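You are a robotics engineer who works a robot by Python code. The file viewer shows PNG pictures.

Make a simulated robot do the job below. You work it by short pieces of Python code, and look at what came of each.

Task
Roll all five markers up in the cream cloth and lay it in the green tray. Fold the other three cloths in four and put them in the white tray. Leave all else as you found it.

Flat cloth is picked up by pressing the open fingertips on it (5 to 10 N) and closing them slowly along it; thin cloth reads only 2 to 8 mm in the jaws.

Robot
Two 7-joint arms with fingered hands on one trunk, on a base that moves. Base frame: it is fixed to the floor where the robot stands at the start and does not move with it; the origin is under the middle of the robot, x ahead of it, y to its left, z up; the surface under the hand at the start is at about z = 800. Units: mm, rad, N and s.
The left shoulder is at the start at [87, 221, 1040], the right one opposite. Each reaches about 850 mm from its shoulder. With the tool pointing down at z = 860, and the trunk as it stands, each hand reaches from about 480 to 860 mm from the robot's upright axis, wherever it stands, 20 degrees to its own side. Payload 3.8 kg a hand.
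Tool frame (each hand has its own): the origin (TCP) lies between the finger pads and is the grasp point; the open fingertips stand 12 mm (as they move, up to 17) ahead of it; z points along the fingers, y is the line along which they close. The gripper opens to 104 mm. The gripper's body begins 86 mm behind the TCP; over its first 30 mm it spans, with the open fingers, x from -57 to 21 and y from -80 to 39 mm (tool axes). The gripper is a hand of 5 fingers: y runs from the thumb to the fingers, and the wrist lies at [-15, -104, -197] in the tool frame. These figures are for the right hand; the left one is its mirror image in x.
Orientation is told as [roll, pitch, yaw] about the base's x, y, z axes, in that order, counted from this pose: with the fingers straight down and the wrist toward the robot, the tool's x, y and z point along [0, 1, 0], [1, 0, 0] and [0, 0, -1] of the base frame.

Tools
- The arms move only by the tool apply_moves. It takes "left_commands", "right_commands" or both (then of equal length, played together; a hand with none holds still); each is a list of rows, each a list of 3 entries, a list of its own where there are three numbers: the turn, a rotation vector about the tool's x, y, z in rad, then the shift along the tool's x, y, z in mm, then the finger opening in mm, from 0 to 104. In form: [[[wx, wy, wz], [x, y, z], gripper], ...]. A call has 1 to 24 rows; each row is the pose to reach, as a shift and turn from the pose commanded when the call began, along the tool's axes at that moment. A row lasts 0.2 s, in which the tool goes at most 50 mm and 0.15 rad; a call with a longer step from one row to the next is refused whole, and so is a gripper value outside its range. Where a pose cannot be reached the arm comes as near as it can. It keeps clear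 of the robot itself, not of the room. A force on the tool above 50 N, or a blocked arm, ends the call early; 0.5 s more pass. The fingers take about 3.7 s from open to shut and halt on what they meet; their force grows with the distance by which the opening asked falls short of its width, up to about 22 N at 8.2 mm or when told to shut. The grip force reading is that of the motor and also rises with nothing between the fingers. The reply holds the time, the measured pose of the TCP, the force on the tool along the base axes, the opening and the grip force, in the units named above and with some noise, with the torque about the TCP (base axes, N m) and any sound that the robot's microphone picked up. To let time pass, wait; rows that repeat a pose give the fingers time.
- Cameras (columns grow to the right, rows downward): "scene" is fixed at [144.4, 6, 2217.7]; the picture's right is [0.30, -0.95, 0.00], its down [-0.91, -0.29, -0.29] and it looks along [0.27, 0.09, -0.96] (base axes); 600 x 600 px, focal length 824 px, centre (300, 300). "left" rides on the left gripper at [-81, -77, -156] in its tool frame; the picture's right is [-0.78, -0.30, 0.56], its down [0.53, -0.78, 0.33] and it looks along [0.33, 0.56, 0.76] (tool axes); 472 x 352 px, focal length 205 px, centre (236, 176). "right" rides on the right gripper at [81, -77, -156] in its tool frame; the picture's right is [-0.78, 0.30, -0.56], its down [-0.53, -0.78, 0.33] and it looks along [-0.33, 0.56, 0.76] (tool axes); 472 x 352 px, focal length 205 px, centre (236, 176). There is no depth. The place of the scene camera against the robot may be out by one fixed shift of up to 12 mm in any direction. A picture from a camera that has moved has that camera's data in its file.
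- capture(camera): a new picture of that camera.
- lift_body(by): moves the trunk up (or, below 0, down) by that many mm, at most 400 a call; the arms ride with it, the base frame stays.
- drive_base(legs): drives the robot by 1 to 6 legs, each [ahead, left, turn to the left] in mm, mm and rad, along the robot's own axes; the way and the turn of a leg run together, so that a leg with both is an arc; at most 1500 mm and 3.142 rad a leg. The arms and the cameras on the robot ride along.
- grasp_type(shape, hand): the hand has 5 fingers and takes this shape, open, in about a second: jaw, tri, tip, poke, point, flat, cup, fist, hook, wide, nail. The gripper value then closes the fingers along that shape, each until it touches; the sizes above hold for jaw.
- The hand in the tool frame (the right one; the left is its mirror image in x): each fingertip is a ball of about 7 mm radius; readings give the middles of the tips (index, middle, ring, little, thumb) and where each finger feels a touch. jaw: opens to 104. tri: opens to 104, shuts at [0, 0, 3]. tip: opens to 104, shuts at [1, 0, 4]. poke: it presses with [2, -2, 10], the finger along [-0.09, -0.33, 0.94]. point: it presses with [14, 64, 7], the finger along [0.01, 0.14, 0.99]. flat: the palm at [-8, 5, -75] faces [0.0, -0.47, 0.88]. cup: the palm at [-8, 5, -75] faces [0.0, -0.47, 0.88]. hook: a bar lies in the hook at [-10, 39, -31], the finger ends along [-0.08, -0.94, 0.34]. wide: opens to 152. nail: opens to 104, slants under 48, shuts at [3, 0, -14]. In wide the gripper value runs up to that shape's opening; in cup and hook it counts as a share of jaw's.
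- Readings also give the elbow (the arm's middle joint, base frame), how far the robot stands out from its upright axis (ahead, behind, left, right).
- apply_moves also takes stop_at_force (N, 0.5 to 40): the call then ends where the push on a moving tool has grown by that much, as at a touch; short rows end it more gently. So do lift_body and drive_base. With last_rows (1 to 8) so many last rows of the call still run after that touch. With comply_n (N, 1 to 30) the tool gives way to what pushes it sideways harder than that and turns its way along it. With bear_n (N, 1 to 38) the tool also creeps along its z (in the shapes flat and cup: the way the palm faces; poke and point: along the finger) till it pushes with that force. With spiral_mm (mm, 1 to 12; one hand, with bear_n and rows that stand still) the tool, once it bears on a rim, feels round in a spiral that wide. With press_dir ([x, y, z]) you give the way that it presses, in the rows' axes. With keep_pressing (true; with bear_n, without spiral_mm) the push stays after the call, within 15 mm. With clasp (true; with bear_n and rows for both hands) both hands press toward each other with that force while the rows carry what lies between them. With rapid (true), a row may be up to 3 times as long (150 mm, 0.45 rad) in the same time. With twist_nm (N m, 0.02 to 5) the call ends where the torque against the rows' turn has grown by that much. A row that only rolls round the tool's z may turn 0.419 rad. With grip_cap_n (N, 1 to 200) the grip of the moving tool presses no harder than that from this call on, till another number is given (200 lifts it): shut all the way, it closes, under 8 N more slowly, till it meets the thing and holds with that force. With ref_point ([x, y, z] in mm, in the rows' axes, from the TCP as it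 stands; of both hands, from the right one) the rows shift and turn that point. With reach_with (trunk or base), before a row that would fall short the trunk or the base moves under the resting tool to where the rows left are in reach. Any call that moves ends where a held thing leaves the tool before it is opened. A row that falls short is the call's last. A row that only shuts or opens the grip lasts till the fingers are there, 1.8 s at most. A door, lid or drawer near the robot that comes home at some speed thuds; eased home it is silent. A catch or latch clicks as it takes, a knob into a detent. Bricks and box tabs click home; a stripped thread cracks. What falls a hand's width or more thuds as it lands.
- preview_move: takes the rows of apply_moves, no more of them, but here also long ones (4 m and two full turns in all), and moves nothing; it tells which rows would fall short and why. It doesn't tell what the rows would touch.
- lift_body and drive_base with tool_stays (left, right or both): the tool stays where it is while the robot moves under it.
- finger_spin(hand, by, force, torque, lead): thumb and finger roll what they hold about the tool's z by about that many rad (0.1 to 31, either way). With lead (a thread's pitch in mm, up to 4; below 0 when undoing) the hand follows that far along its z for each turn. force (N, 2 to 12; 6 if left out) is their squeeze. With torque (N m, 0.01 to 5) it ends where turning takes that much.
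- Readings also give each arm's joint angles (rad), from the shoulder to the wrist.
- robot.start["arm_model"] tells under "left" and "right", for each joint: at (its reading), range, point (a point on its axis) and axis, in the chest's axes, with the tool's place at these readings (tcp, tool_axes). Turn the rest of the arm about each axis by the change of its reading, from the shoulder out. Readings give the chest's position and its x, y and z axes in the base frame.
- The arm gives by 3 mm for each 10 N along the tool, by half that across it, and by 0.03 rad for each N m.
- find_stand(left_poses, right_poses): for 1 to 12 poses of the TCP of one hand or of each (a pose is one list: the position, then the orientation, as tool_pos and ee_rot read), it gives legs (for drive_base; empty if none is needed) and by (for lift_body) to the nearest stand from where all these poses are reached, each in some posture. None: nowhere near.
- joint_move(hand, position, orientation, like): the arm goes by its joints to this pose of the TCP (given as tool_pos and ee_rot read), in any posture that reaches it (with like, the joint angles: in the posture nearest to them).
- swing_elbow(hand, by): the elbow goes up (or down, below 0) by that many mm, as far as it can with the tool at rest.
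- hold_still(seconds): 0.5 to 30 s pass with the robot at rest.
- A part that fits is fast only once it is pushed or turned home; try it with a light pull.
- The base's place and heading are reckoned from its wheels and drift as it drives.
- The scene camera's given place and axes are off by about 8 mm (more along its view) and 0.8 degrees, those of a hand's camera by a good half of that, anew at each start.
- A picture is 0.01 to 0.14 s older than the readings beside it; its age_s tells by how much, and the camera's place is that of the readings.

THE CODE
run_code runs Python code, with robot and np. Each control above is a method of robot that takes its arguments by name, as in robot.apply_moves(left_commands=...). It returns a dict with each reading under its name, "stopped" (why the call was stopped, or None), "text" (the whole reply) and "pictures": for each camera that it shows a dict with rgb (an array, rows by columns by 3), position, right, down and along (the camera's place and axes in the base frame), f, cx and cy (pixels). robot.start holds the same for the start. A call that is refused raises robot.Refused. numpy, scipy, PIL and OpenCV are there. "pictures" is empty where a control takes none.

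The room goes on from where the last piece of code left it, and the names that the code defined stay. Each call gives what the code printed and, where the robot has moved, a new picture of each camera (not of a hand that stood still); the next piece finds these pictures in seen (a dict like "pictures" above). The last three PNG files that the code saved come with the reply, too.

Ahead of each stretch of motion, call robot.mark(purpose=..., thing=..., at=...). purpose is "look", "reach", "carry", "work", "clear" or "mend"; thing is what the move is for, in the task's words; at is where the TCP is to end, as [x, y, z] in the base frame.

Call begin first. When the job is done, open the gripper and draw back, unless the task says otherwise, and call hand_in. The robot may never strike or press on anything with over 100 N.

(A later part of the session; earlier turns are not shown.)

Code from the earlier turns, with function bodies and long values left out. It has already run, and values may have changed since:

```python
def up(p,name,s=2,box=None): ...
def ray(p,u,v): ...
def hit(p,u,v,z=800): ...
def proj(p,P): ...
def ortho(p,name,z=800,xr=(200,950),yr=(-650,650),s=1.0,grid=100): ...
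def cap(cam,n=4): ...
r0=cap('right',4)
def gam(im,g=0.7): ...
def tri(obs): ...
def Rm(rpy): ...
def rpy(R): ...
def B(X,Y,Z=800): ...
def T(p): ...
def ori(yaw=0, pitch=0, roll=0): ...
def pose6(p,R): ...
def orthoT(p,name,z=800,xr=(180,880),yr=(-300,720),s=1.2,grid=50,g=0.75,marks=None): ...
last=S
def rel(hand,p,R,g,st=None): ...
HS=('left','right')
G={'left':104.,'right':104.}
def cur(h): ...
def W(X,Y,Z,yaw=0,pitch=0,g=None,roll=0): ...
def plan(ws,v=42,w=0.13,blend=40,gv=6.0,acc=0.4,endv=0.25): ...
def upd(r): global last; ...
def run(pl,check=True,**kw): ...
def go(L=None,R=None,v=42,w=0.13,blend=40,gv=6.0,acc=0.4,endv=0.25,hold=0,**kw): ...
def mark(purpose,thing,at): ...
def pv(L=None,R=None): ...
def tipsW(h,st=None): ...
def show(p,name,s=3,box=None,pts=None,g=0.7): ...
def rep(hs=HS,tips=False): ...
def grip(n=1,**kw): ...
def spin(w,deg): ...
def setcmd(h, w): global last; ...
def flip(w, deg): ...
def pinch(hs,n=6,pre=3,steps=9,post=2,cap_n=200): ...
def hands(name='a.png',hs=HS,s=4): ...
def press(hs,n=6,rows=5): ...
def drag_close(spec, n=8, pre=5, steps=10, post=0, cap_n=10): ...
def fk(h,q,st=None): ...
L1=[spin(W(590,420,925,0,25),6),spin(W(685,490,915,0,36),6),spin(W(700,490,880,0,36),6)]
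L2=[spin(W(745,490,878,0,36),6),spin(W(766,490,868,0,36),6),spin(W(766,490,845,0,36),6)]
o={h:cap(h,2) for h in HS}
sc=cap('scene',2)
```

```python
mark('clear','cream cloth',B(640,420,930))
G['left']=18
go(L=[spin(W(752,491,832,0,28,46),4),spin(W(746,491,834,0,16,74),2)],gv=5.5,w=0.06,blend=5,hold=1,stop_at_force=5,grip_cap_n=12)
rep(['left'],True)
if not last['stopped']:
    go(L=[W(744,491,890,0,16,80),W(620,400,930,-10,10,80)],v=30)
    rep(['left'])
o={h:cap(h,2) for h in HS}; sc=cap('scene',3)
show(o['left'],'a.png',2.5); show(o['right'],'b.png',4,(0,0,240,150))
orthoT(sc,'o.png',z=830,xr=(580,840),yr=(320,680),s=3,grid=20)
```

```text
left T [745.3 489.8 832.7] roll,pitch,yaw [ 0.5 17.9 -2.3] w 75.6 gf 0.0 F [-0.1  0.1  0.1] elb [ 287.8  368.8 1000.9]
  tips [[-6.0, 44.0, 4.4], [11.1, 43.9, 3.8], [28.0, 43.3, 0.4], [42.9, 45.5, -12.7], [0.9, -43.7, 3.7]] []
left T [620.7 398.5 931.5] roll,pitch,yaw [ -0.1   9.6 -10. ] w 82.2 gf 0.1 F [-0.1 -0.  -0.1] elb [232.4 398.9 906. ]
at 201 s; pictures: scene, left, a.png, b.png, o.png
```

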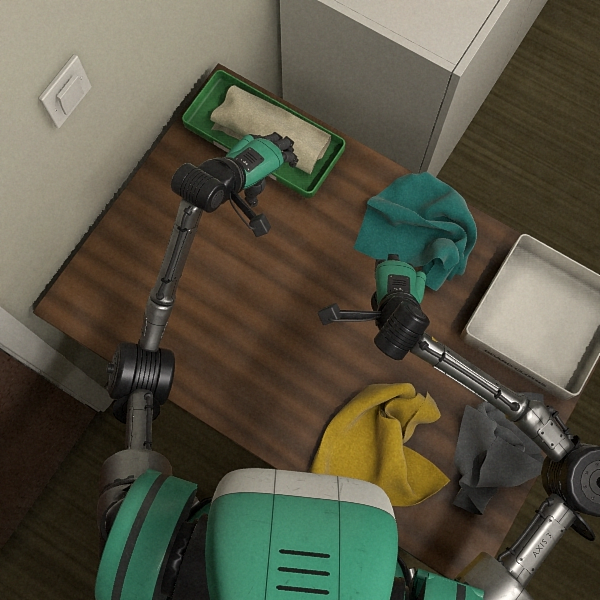

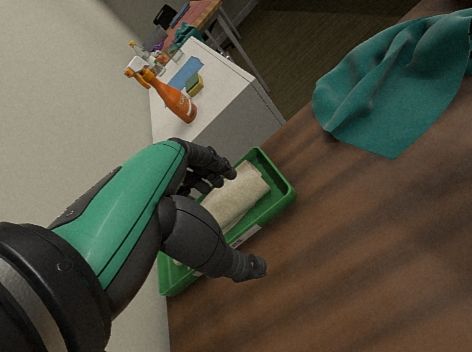

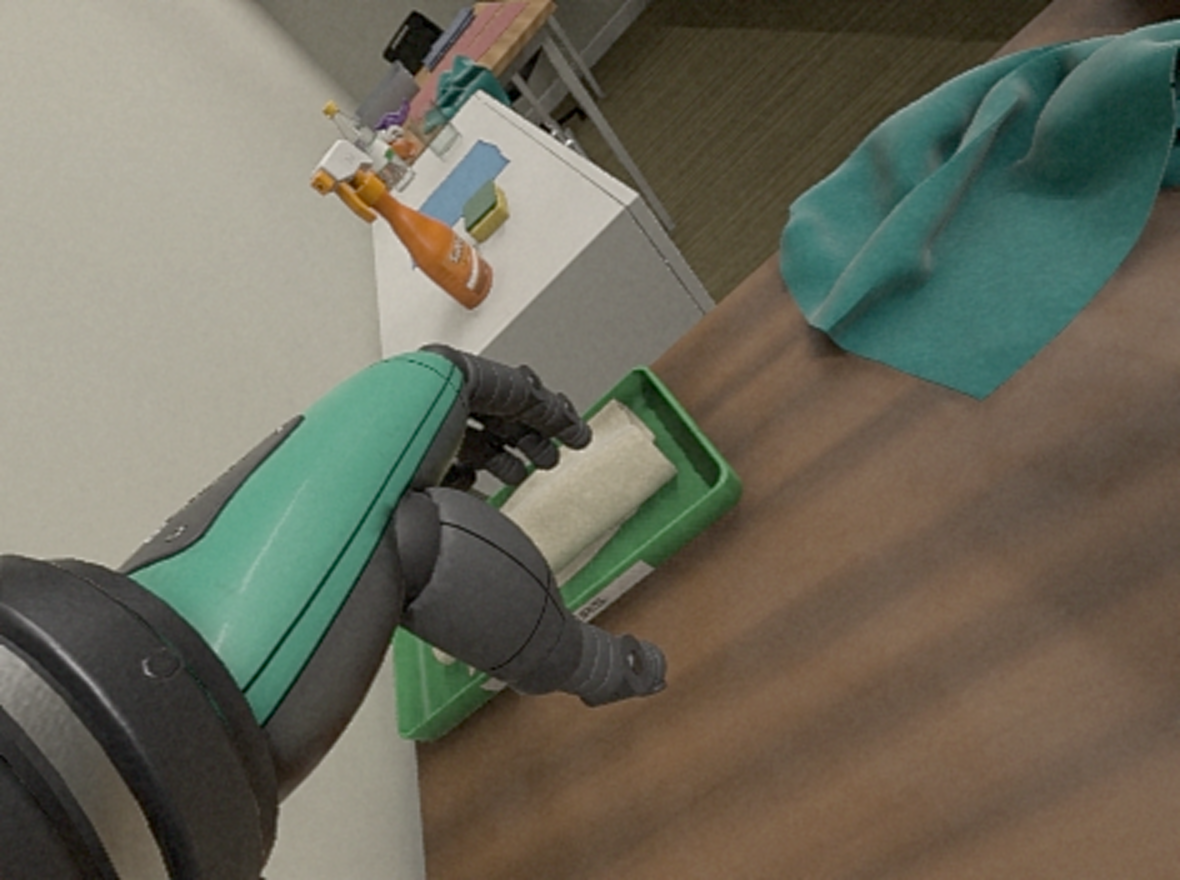

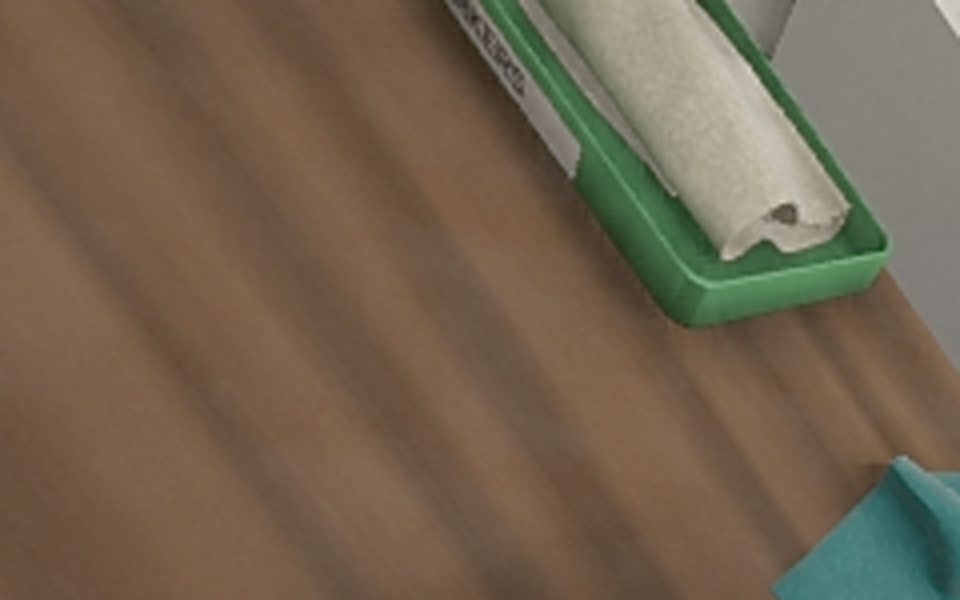

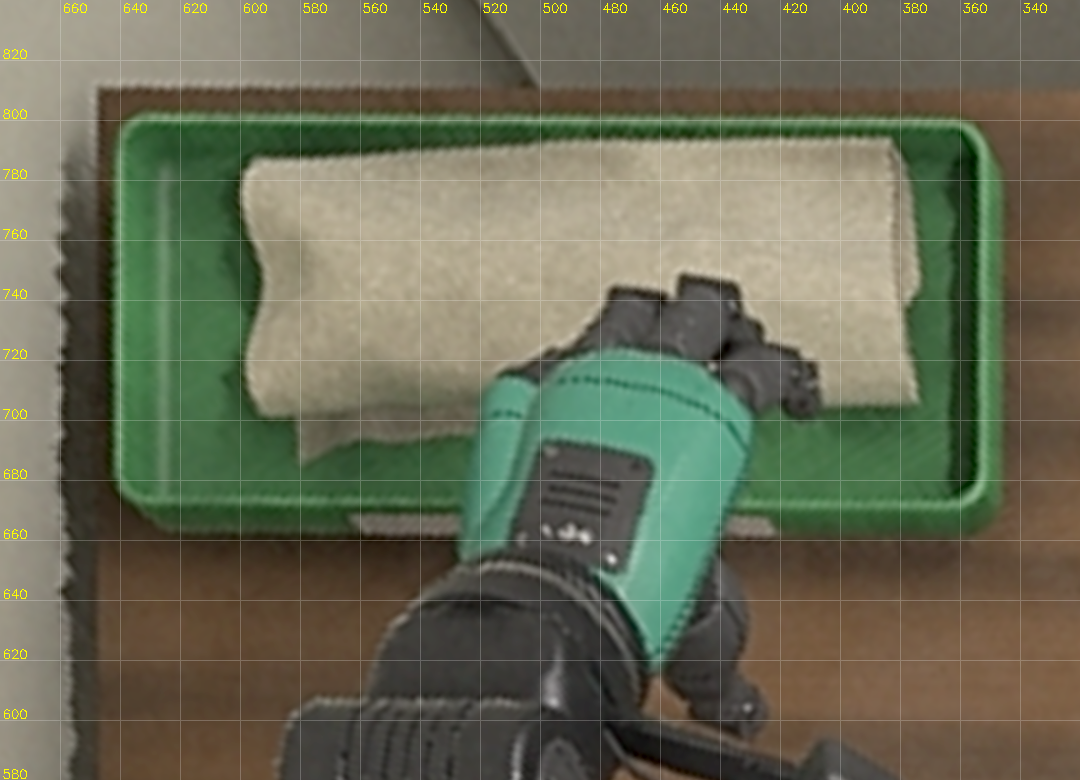

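```python
sc=cap('scene',8); pl1=cap('left',4); pr=cap('right',4)
orthoT(sc,'o.png',z=810,xr=(600,860),yr=(0,300),s=4,grid=20,g=0.55)
show(pl1,'a.png',7,(300,0,472,170),g=0.55)
orthoT(r0,'b.png',z=810,xr=(600,860),yr=(0,300),s=4,grid=20,g=0.55)
```

```text
at 201 s; pictures: o.png, a.png, b.png
```

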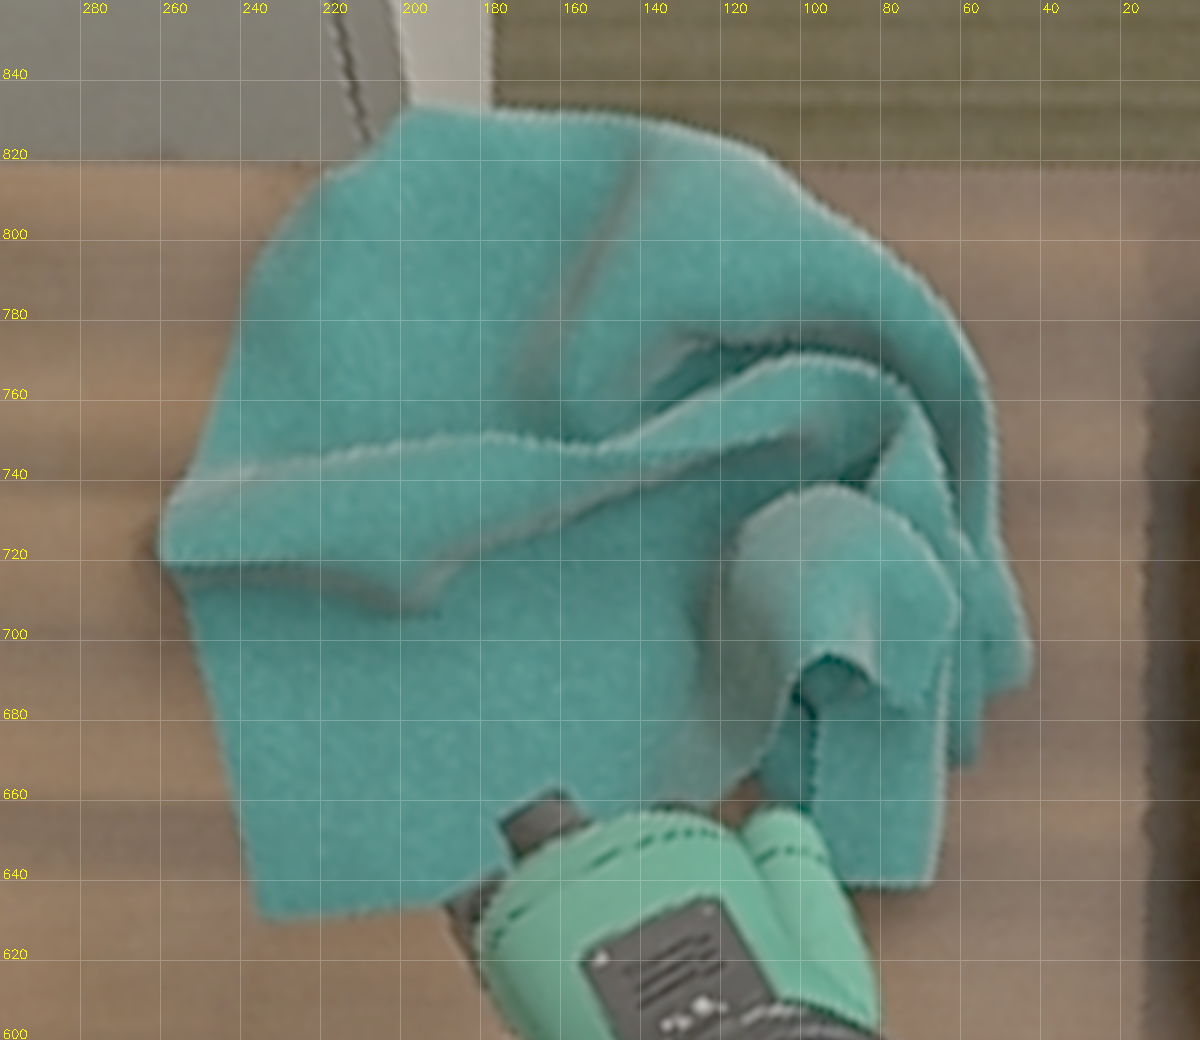

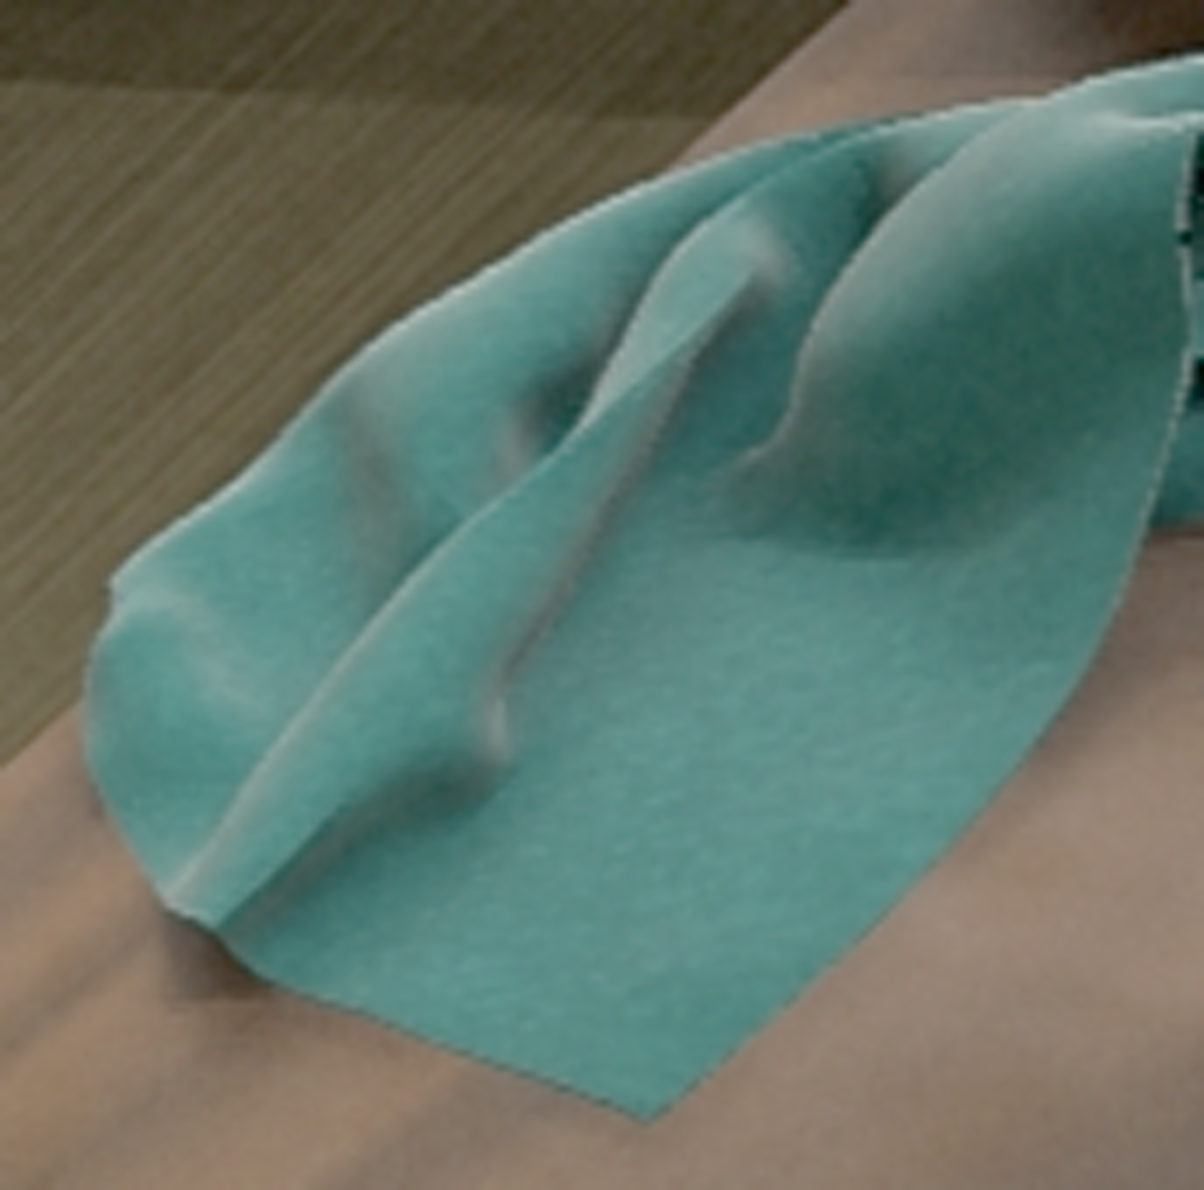

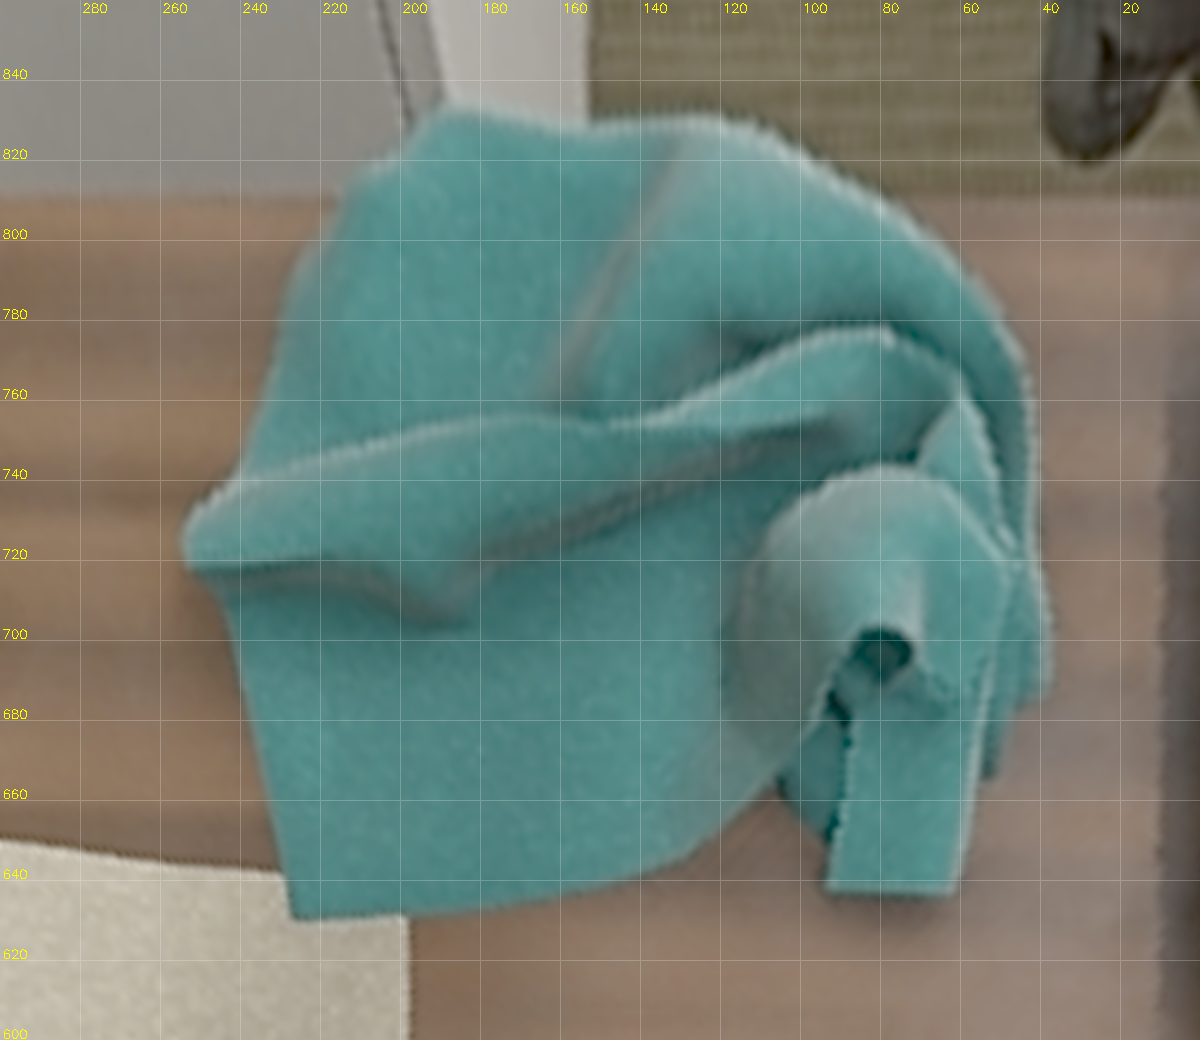

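```python
show(pr,'a.png',10,(220,160,320,240),g=0.5)
show(r0,'b.png',10,(150,150,250,230),g=0.5)
orthoT(sc,'o.png',z=810,xr=(220,600),yr=(-280,140),s=2.8,grid=20,g=0.55)
```

```text
at 201 s; pictures: a.png, b.png, o.png
```

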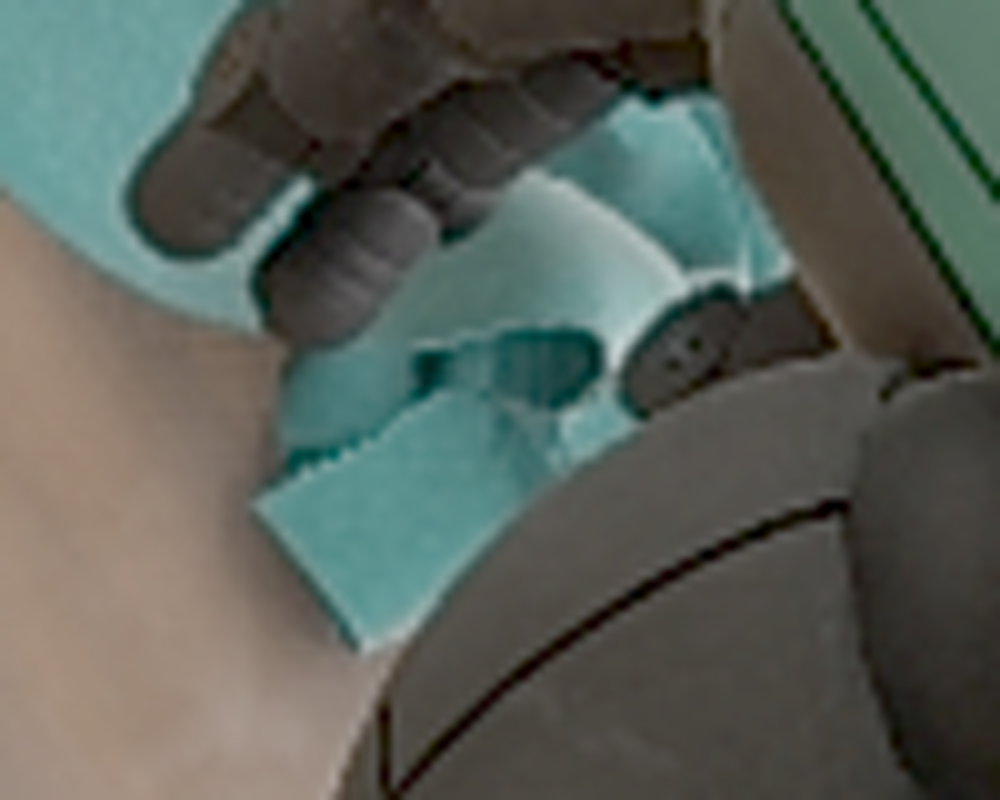

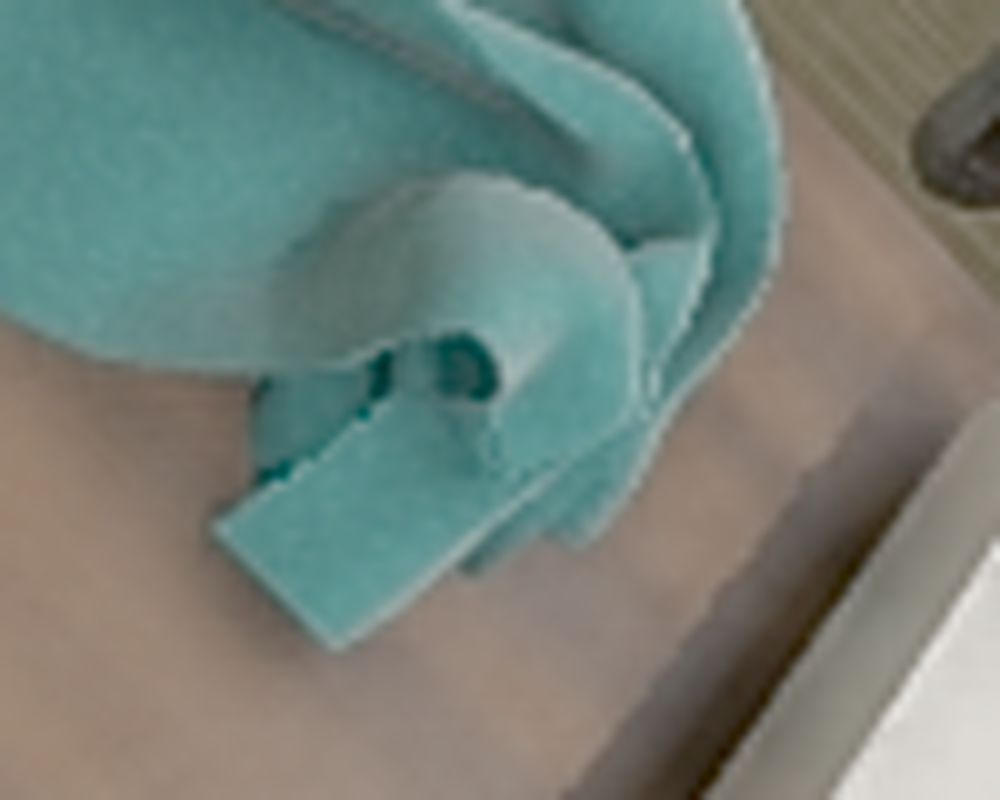

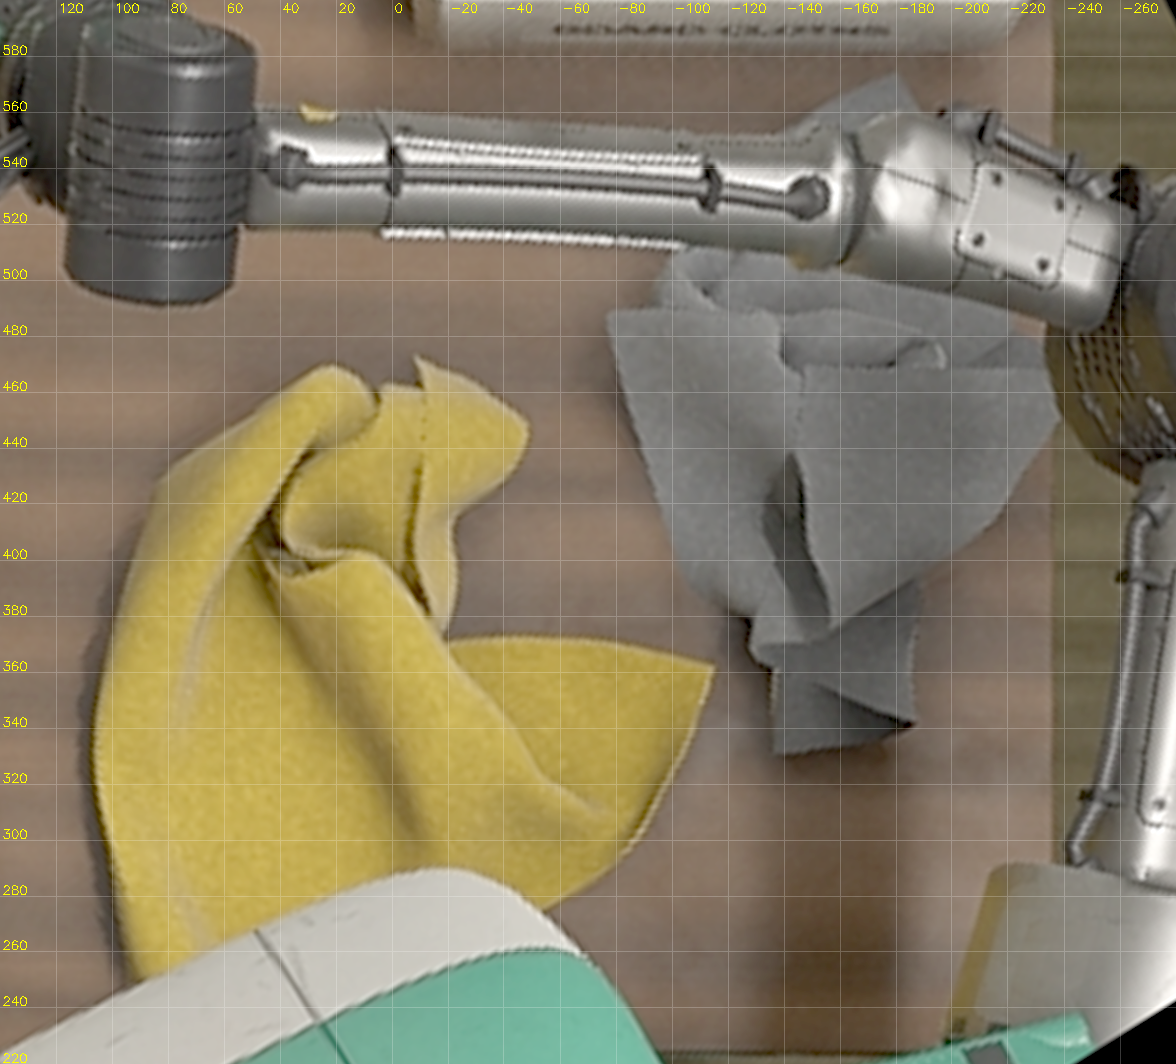

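```python
for a,b in [((245.3,210.8),(171.3,202.8)),((256,225.2),(183.5,215.3)),((275.5,193),(196,183.5)),((269,200),(189,189))]:
    X,e=tri([(pr,*a),(r0,*b)]); print(T(X),e)
X,e=tri([(pr,484/2.5,372/2.5),(r0,109.3,150)]); print('A',T(X),e)
pv([W(660,232,870,-20),W(660,232,813,-20)],[W(655,80,870,10),W(655,80,812,10)])
pv([W(660,215,870,-45),W(660,215,813,-45)],None)
print(last['left_joint angles'],last['right_joint angles'])
```

```text
[639.   92.1 805.2] [array([-0. , -0.5]), array([0.1, 0.5])]
[637.4  61.3 807.4] [array([0. , 0.1]), array([-0., -0.])]
[679.6  88.  847.3] [array([-0. , -0.2]), array([0. , 0.2])]
[662.9  88.5 843.8] [array([-0.1, -1.3]), array([0.2, 1.2])]
A [635.1 228.6 795.3] [array([-0.2, -1.3]), array([0.5, 1.2])]
every row is in reach
every row is in reach
[1.223, 0.394, -0.188, 1.435, 0.721, -1.518, -0.192] [1.866, 0.546, -1.354, 1.864, 1.08, -1.494, 1.108]
at 201 s; pictures: scene
```

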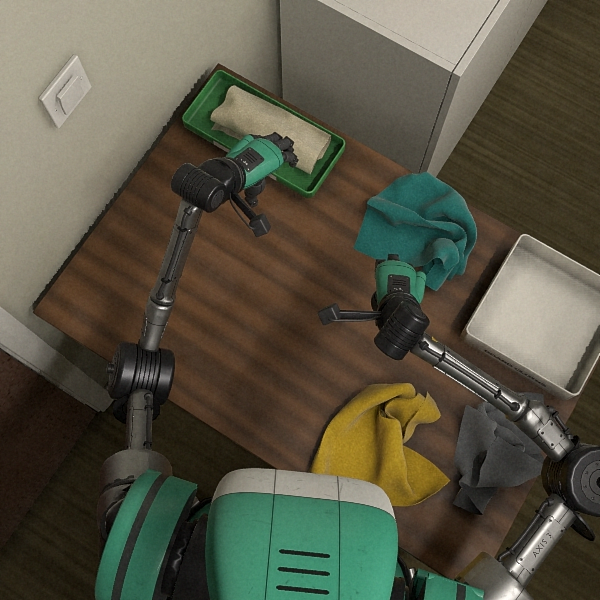

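```python
mark('reach','teal cloth',B(672,212,814))
upd(robot.grasp_type(shape='tri',hand='left')); G['left']=104
go(L=[W(660,235,890,-37,4,60),W(672,212,850,-37,4,50),W(672,212,822,-37,4,48)],R=[W(500,60,930,25,0,60),W(470,10,940,25,0,60),W(460,-10,945,25,0,60)],gv=7,blend=30,hold=1)
rep(HS,True)
o=hands('b.png',['left'])
orthoT(o['left'],'a.png',z=803,xr=(600,760),yr=(120,300),s=4,grid=20,marks=[T(t) for t in tipsW('left')[[0,1,4]]])
```

```text
left T [671.7 210.8 822.1] roll,pitch,yaw [  0.1   4.  -37.2] w 45.0 gf 0.0 F [-0.2  0.   0.2] elb [274.9 334.4 914. ]
  tips [[-9.1, 28.4, 3.9], [9.5, 28.9, 4.2], [25.2, -6.9, -55.3], [36.2, -8.0, -62.4], [-0.6, -31.0, 3.5]] []
right T [460.   -9.6 944.7] roll,pitch,yaw [-0.  -0.2 25. ] w 58.8 gf 0.1 F [-0.   0.1  0.2] elb [ 361.6 -383.7 1052.1]
  tips [[8.9, 37.3, 3.5], [-7.8, 36.4, 4.2], [-24.8, -6.3, -55.2], [-35.9, -7.8, -61.9], [-0.1, -37.4, 3.1]] []
at 205 s; pictures: scene, right, left, b.png, a.png
```

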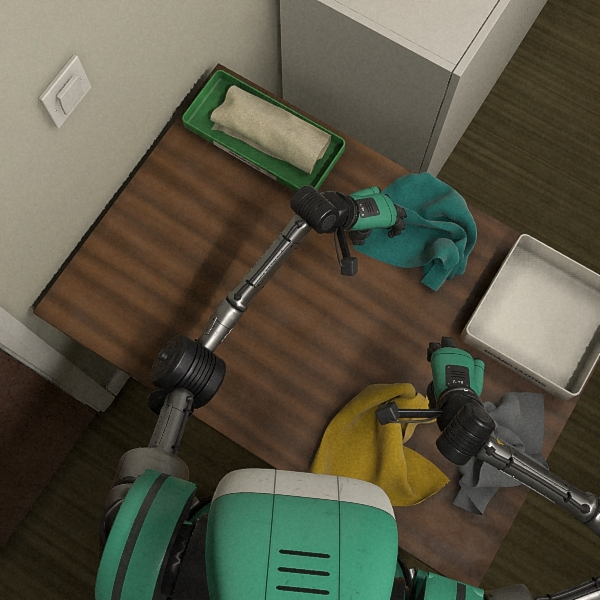

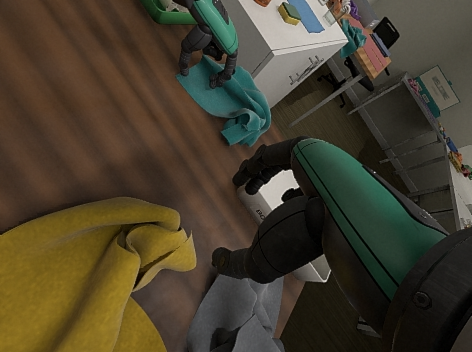

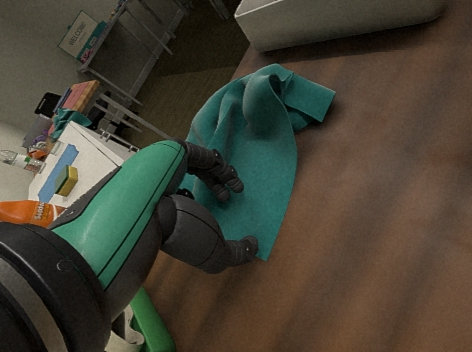

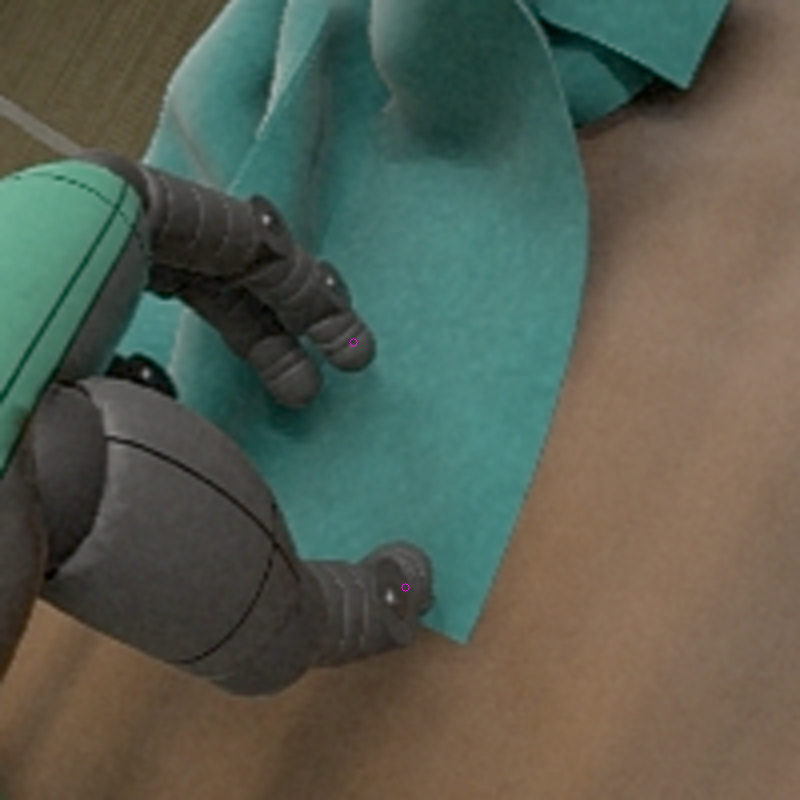

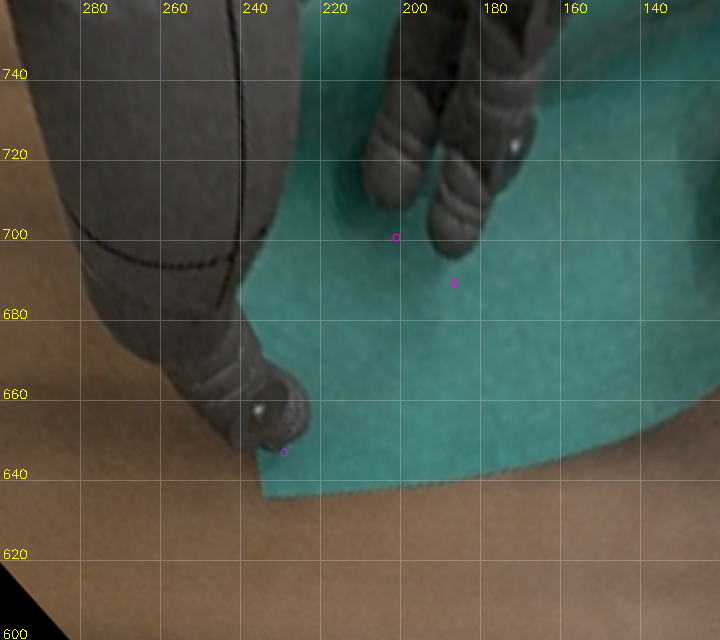

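```python
go(L=[W(671,208.5,816,-37,4,48)],v=8)
drag_close({'left':(0,8)},n=8,pre=6,steps=15,post=3,cap_n=12)
rep(['left'],True)
o=hands('b.png',['left'])
mark('work','teal cloth',B(480,300,1170))
go(L=[W(676,205,835,-37,4),W(665,212,875,-37,8)],v=18,blend=10)
rep(['left'],True)
o=hands('a.png',['left'])
```

```text
left T [677.6 204.  810.2] roll,pitch,yaw [  0.    4.3 -37.2] w 10.2 gf 12.4 F [-1.4  1.2  8.5] elb [276.8 327.9 913.1]
  tips [[-8.6, 8.4, 3.3], [8.1, 8.2, 1.3], [25.4, -3.8, -66.2], [36.9, -5.8, -71.1], [-0.7, -5.5, 0.2]] []
left T [665.7 211.7 870.3] roll,pitch,yaw [  0.    7.8 -36.7] w 6.9 gf 12.0 F [-0.1 -0.  -0.1] elb [271.1 349.3 921. ]
  tips [[-8.5, 10.0, 2.4], [8.8, 8.2, 2.4], [25.4, -3.8, -66.2], [36.9, -5.8, -71.1], [-1.9, -4.1, 0.9]] []
at 214 s; pictures: scene, left, b.png, a.png
```

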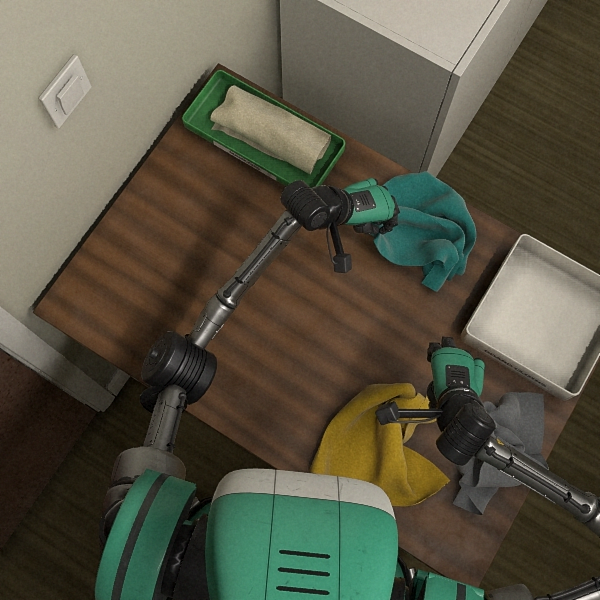

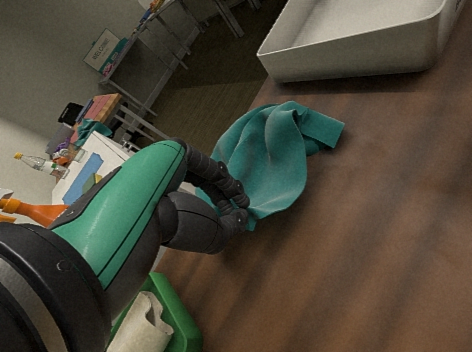

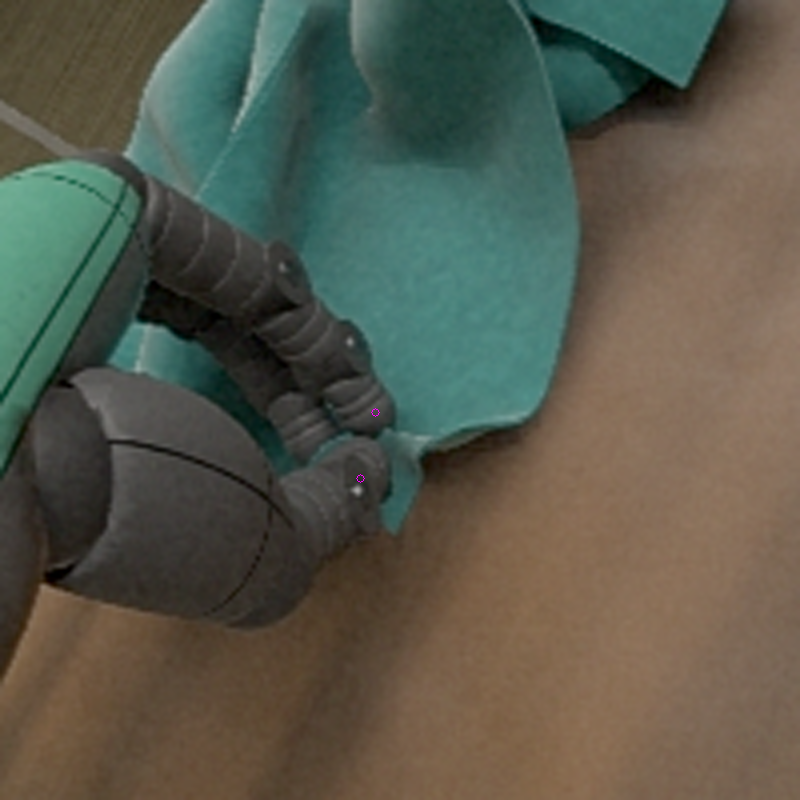

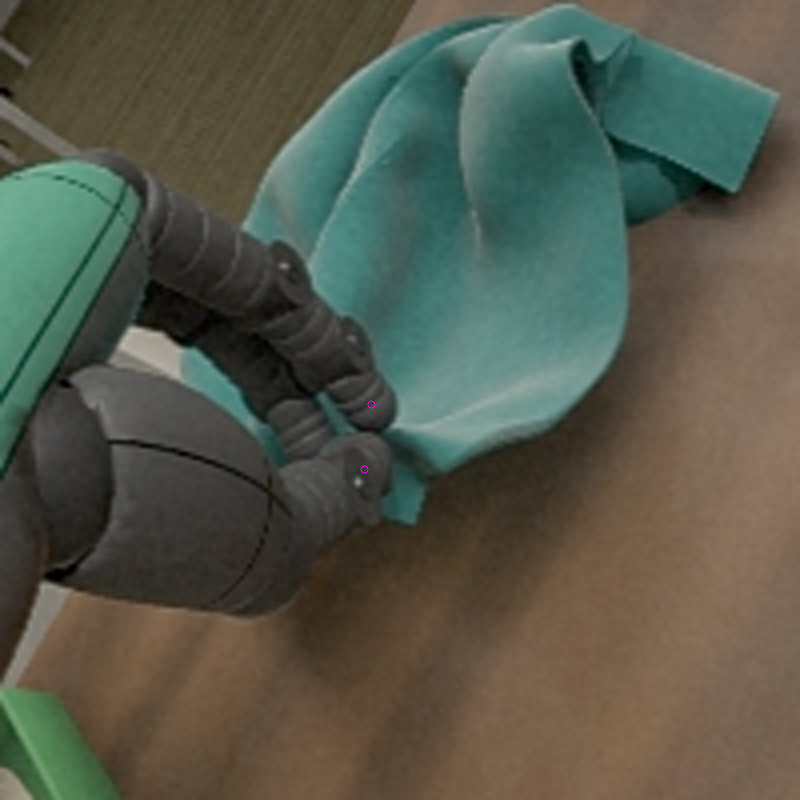

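```python
L_=[W(620,225,1000,-30,25),W(520,275,1140,-25,42)]
pv(L_)
go(L=L_,v=36,blend=60)
rep(['left'],True); print(last['left_joint angles'])
o={h:cap(h,3) for h in HS}; sc=cap('scene',3)
show(o['left'],'a.png',2.5); show(o['right'],'b.png',2.5); show(sc,'o.png',4,(220,130,470,380))
```

```text
every row is in reach
left T [ 520.5  274.7 1140.6] roll,pitch,yaw [ -0.   41.7 -25.2] w 4.5 gf 12.2 F [-0.   0.1 -0.7] elb [215.2 425.5 917.1]
  tips [[-7.7, 9.5, 3.6], [8.2, 6.7, 2.6], [25.4, -3.8, -66.2], [36.9, -5.8, -71.1], [-1.9, -4.1, 0.9]] []
[1.232, 0.497, -0.086, 2.011, 1.087, -1.4, 0.056]
at 219 s; pictures: scene, left, a.png, b.png, o.png
```

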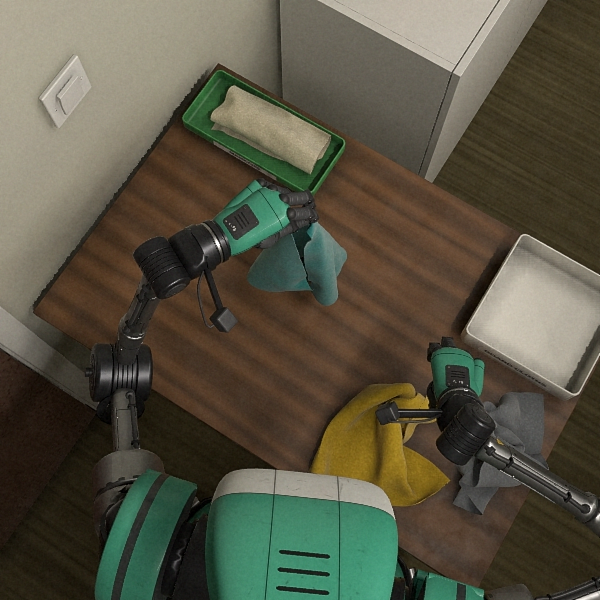

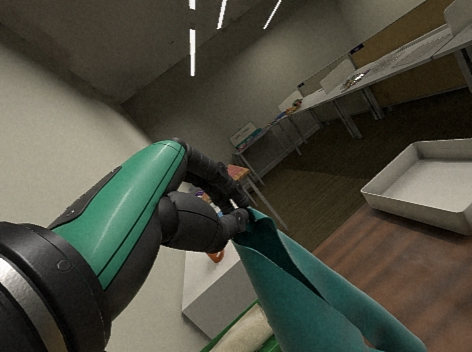

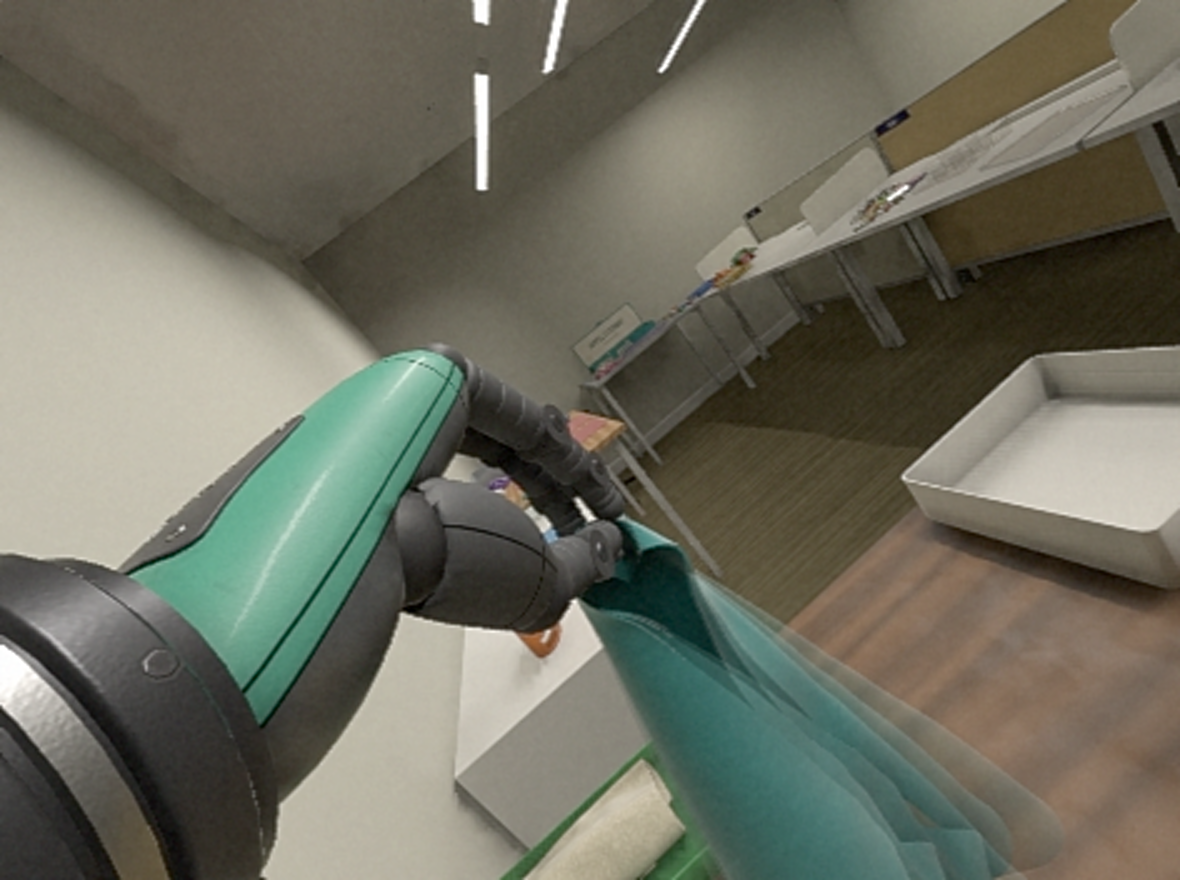

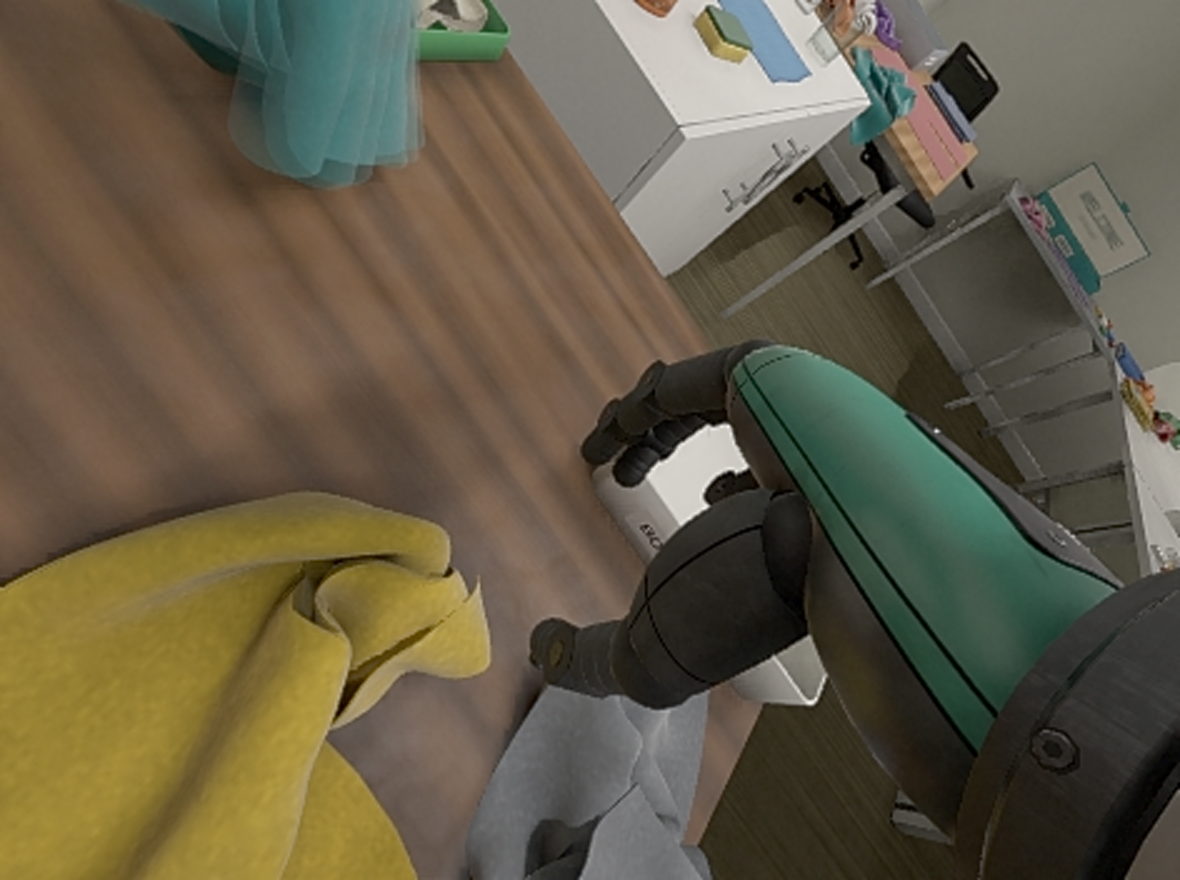

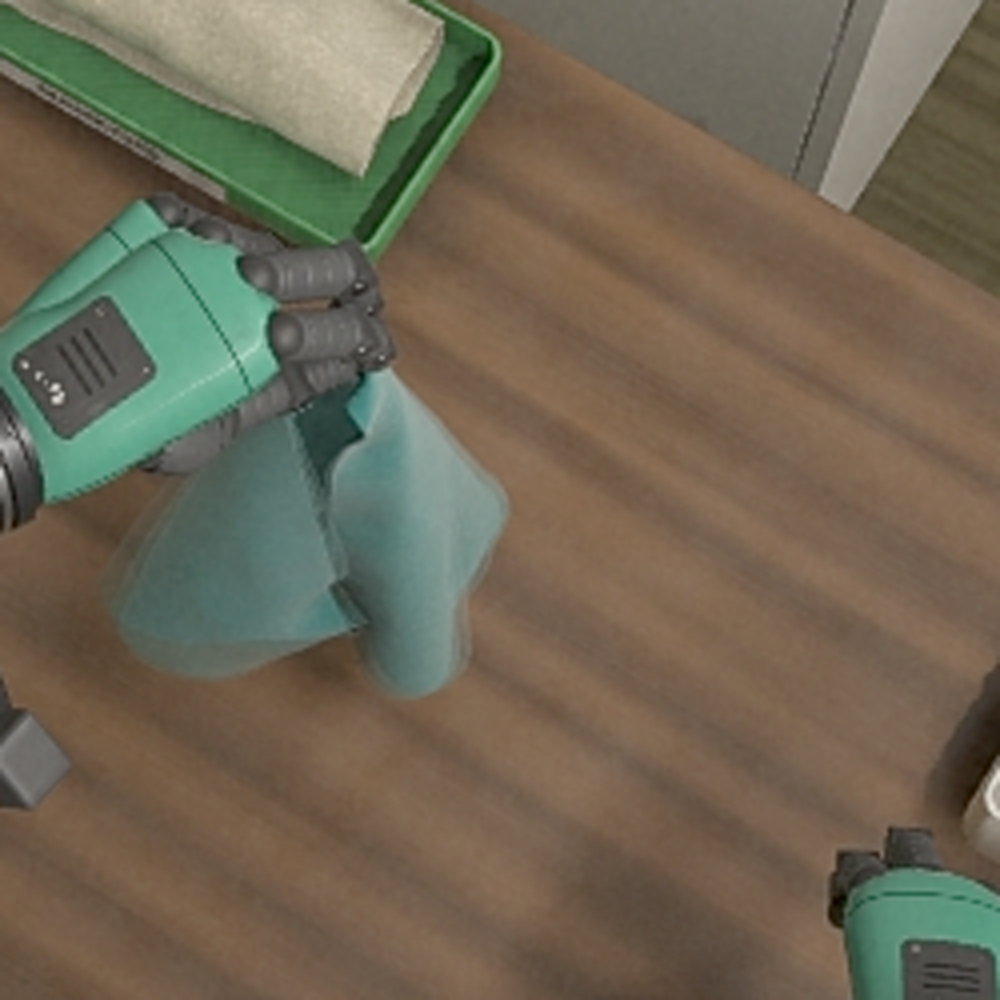

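```python
import time
time.sleep(2)
o={h:cap(h,3) for h in HS}; sc=cap('scene',4)
show(o['left'],'a.png',5,(210,180,450,352),g=0.5); show(o['right'],'b.png',7,(40,0,200,110),g=0.5); show(sc,'o.png',9,(240,200,360,320),g=0.5)
```

```text
at 223 s; pictures: a.png, b.png, o.png
```

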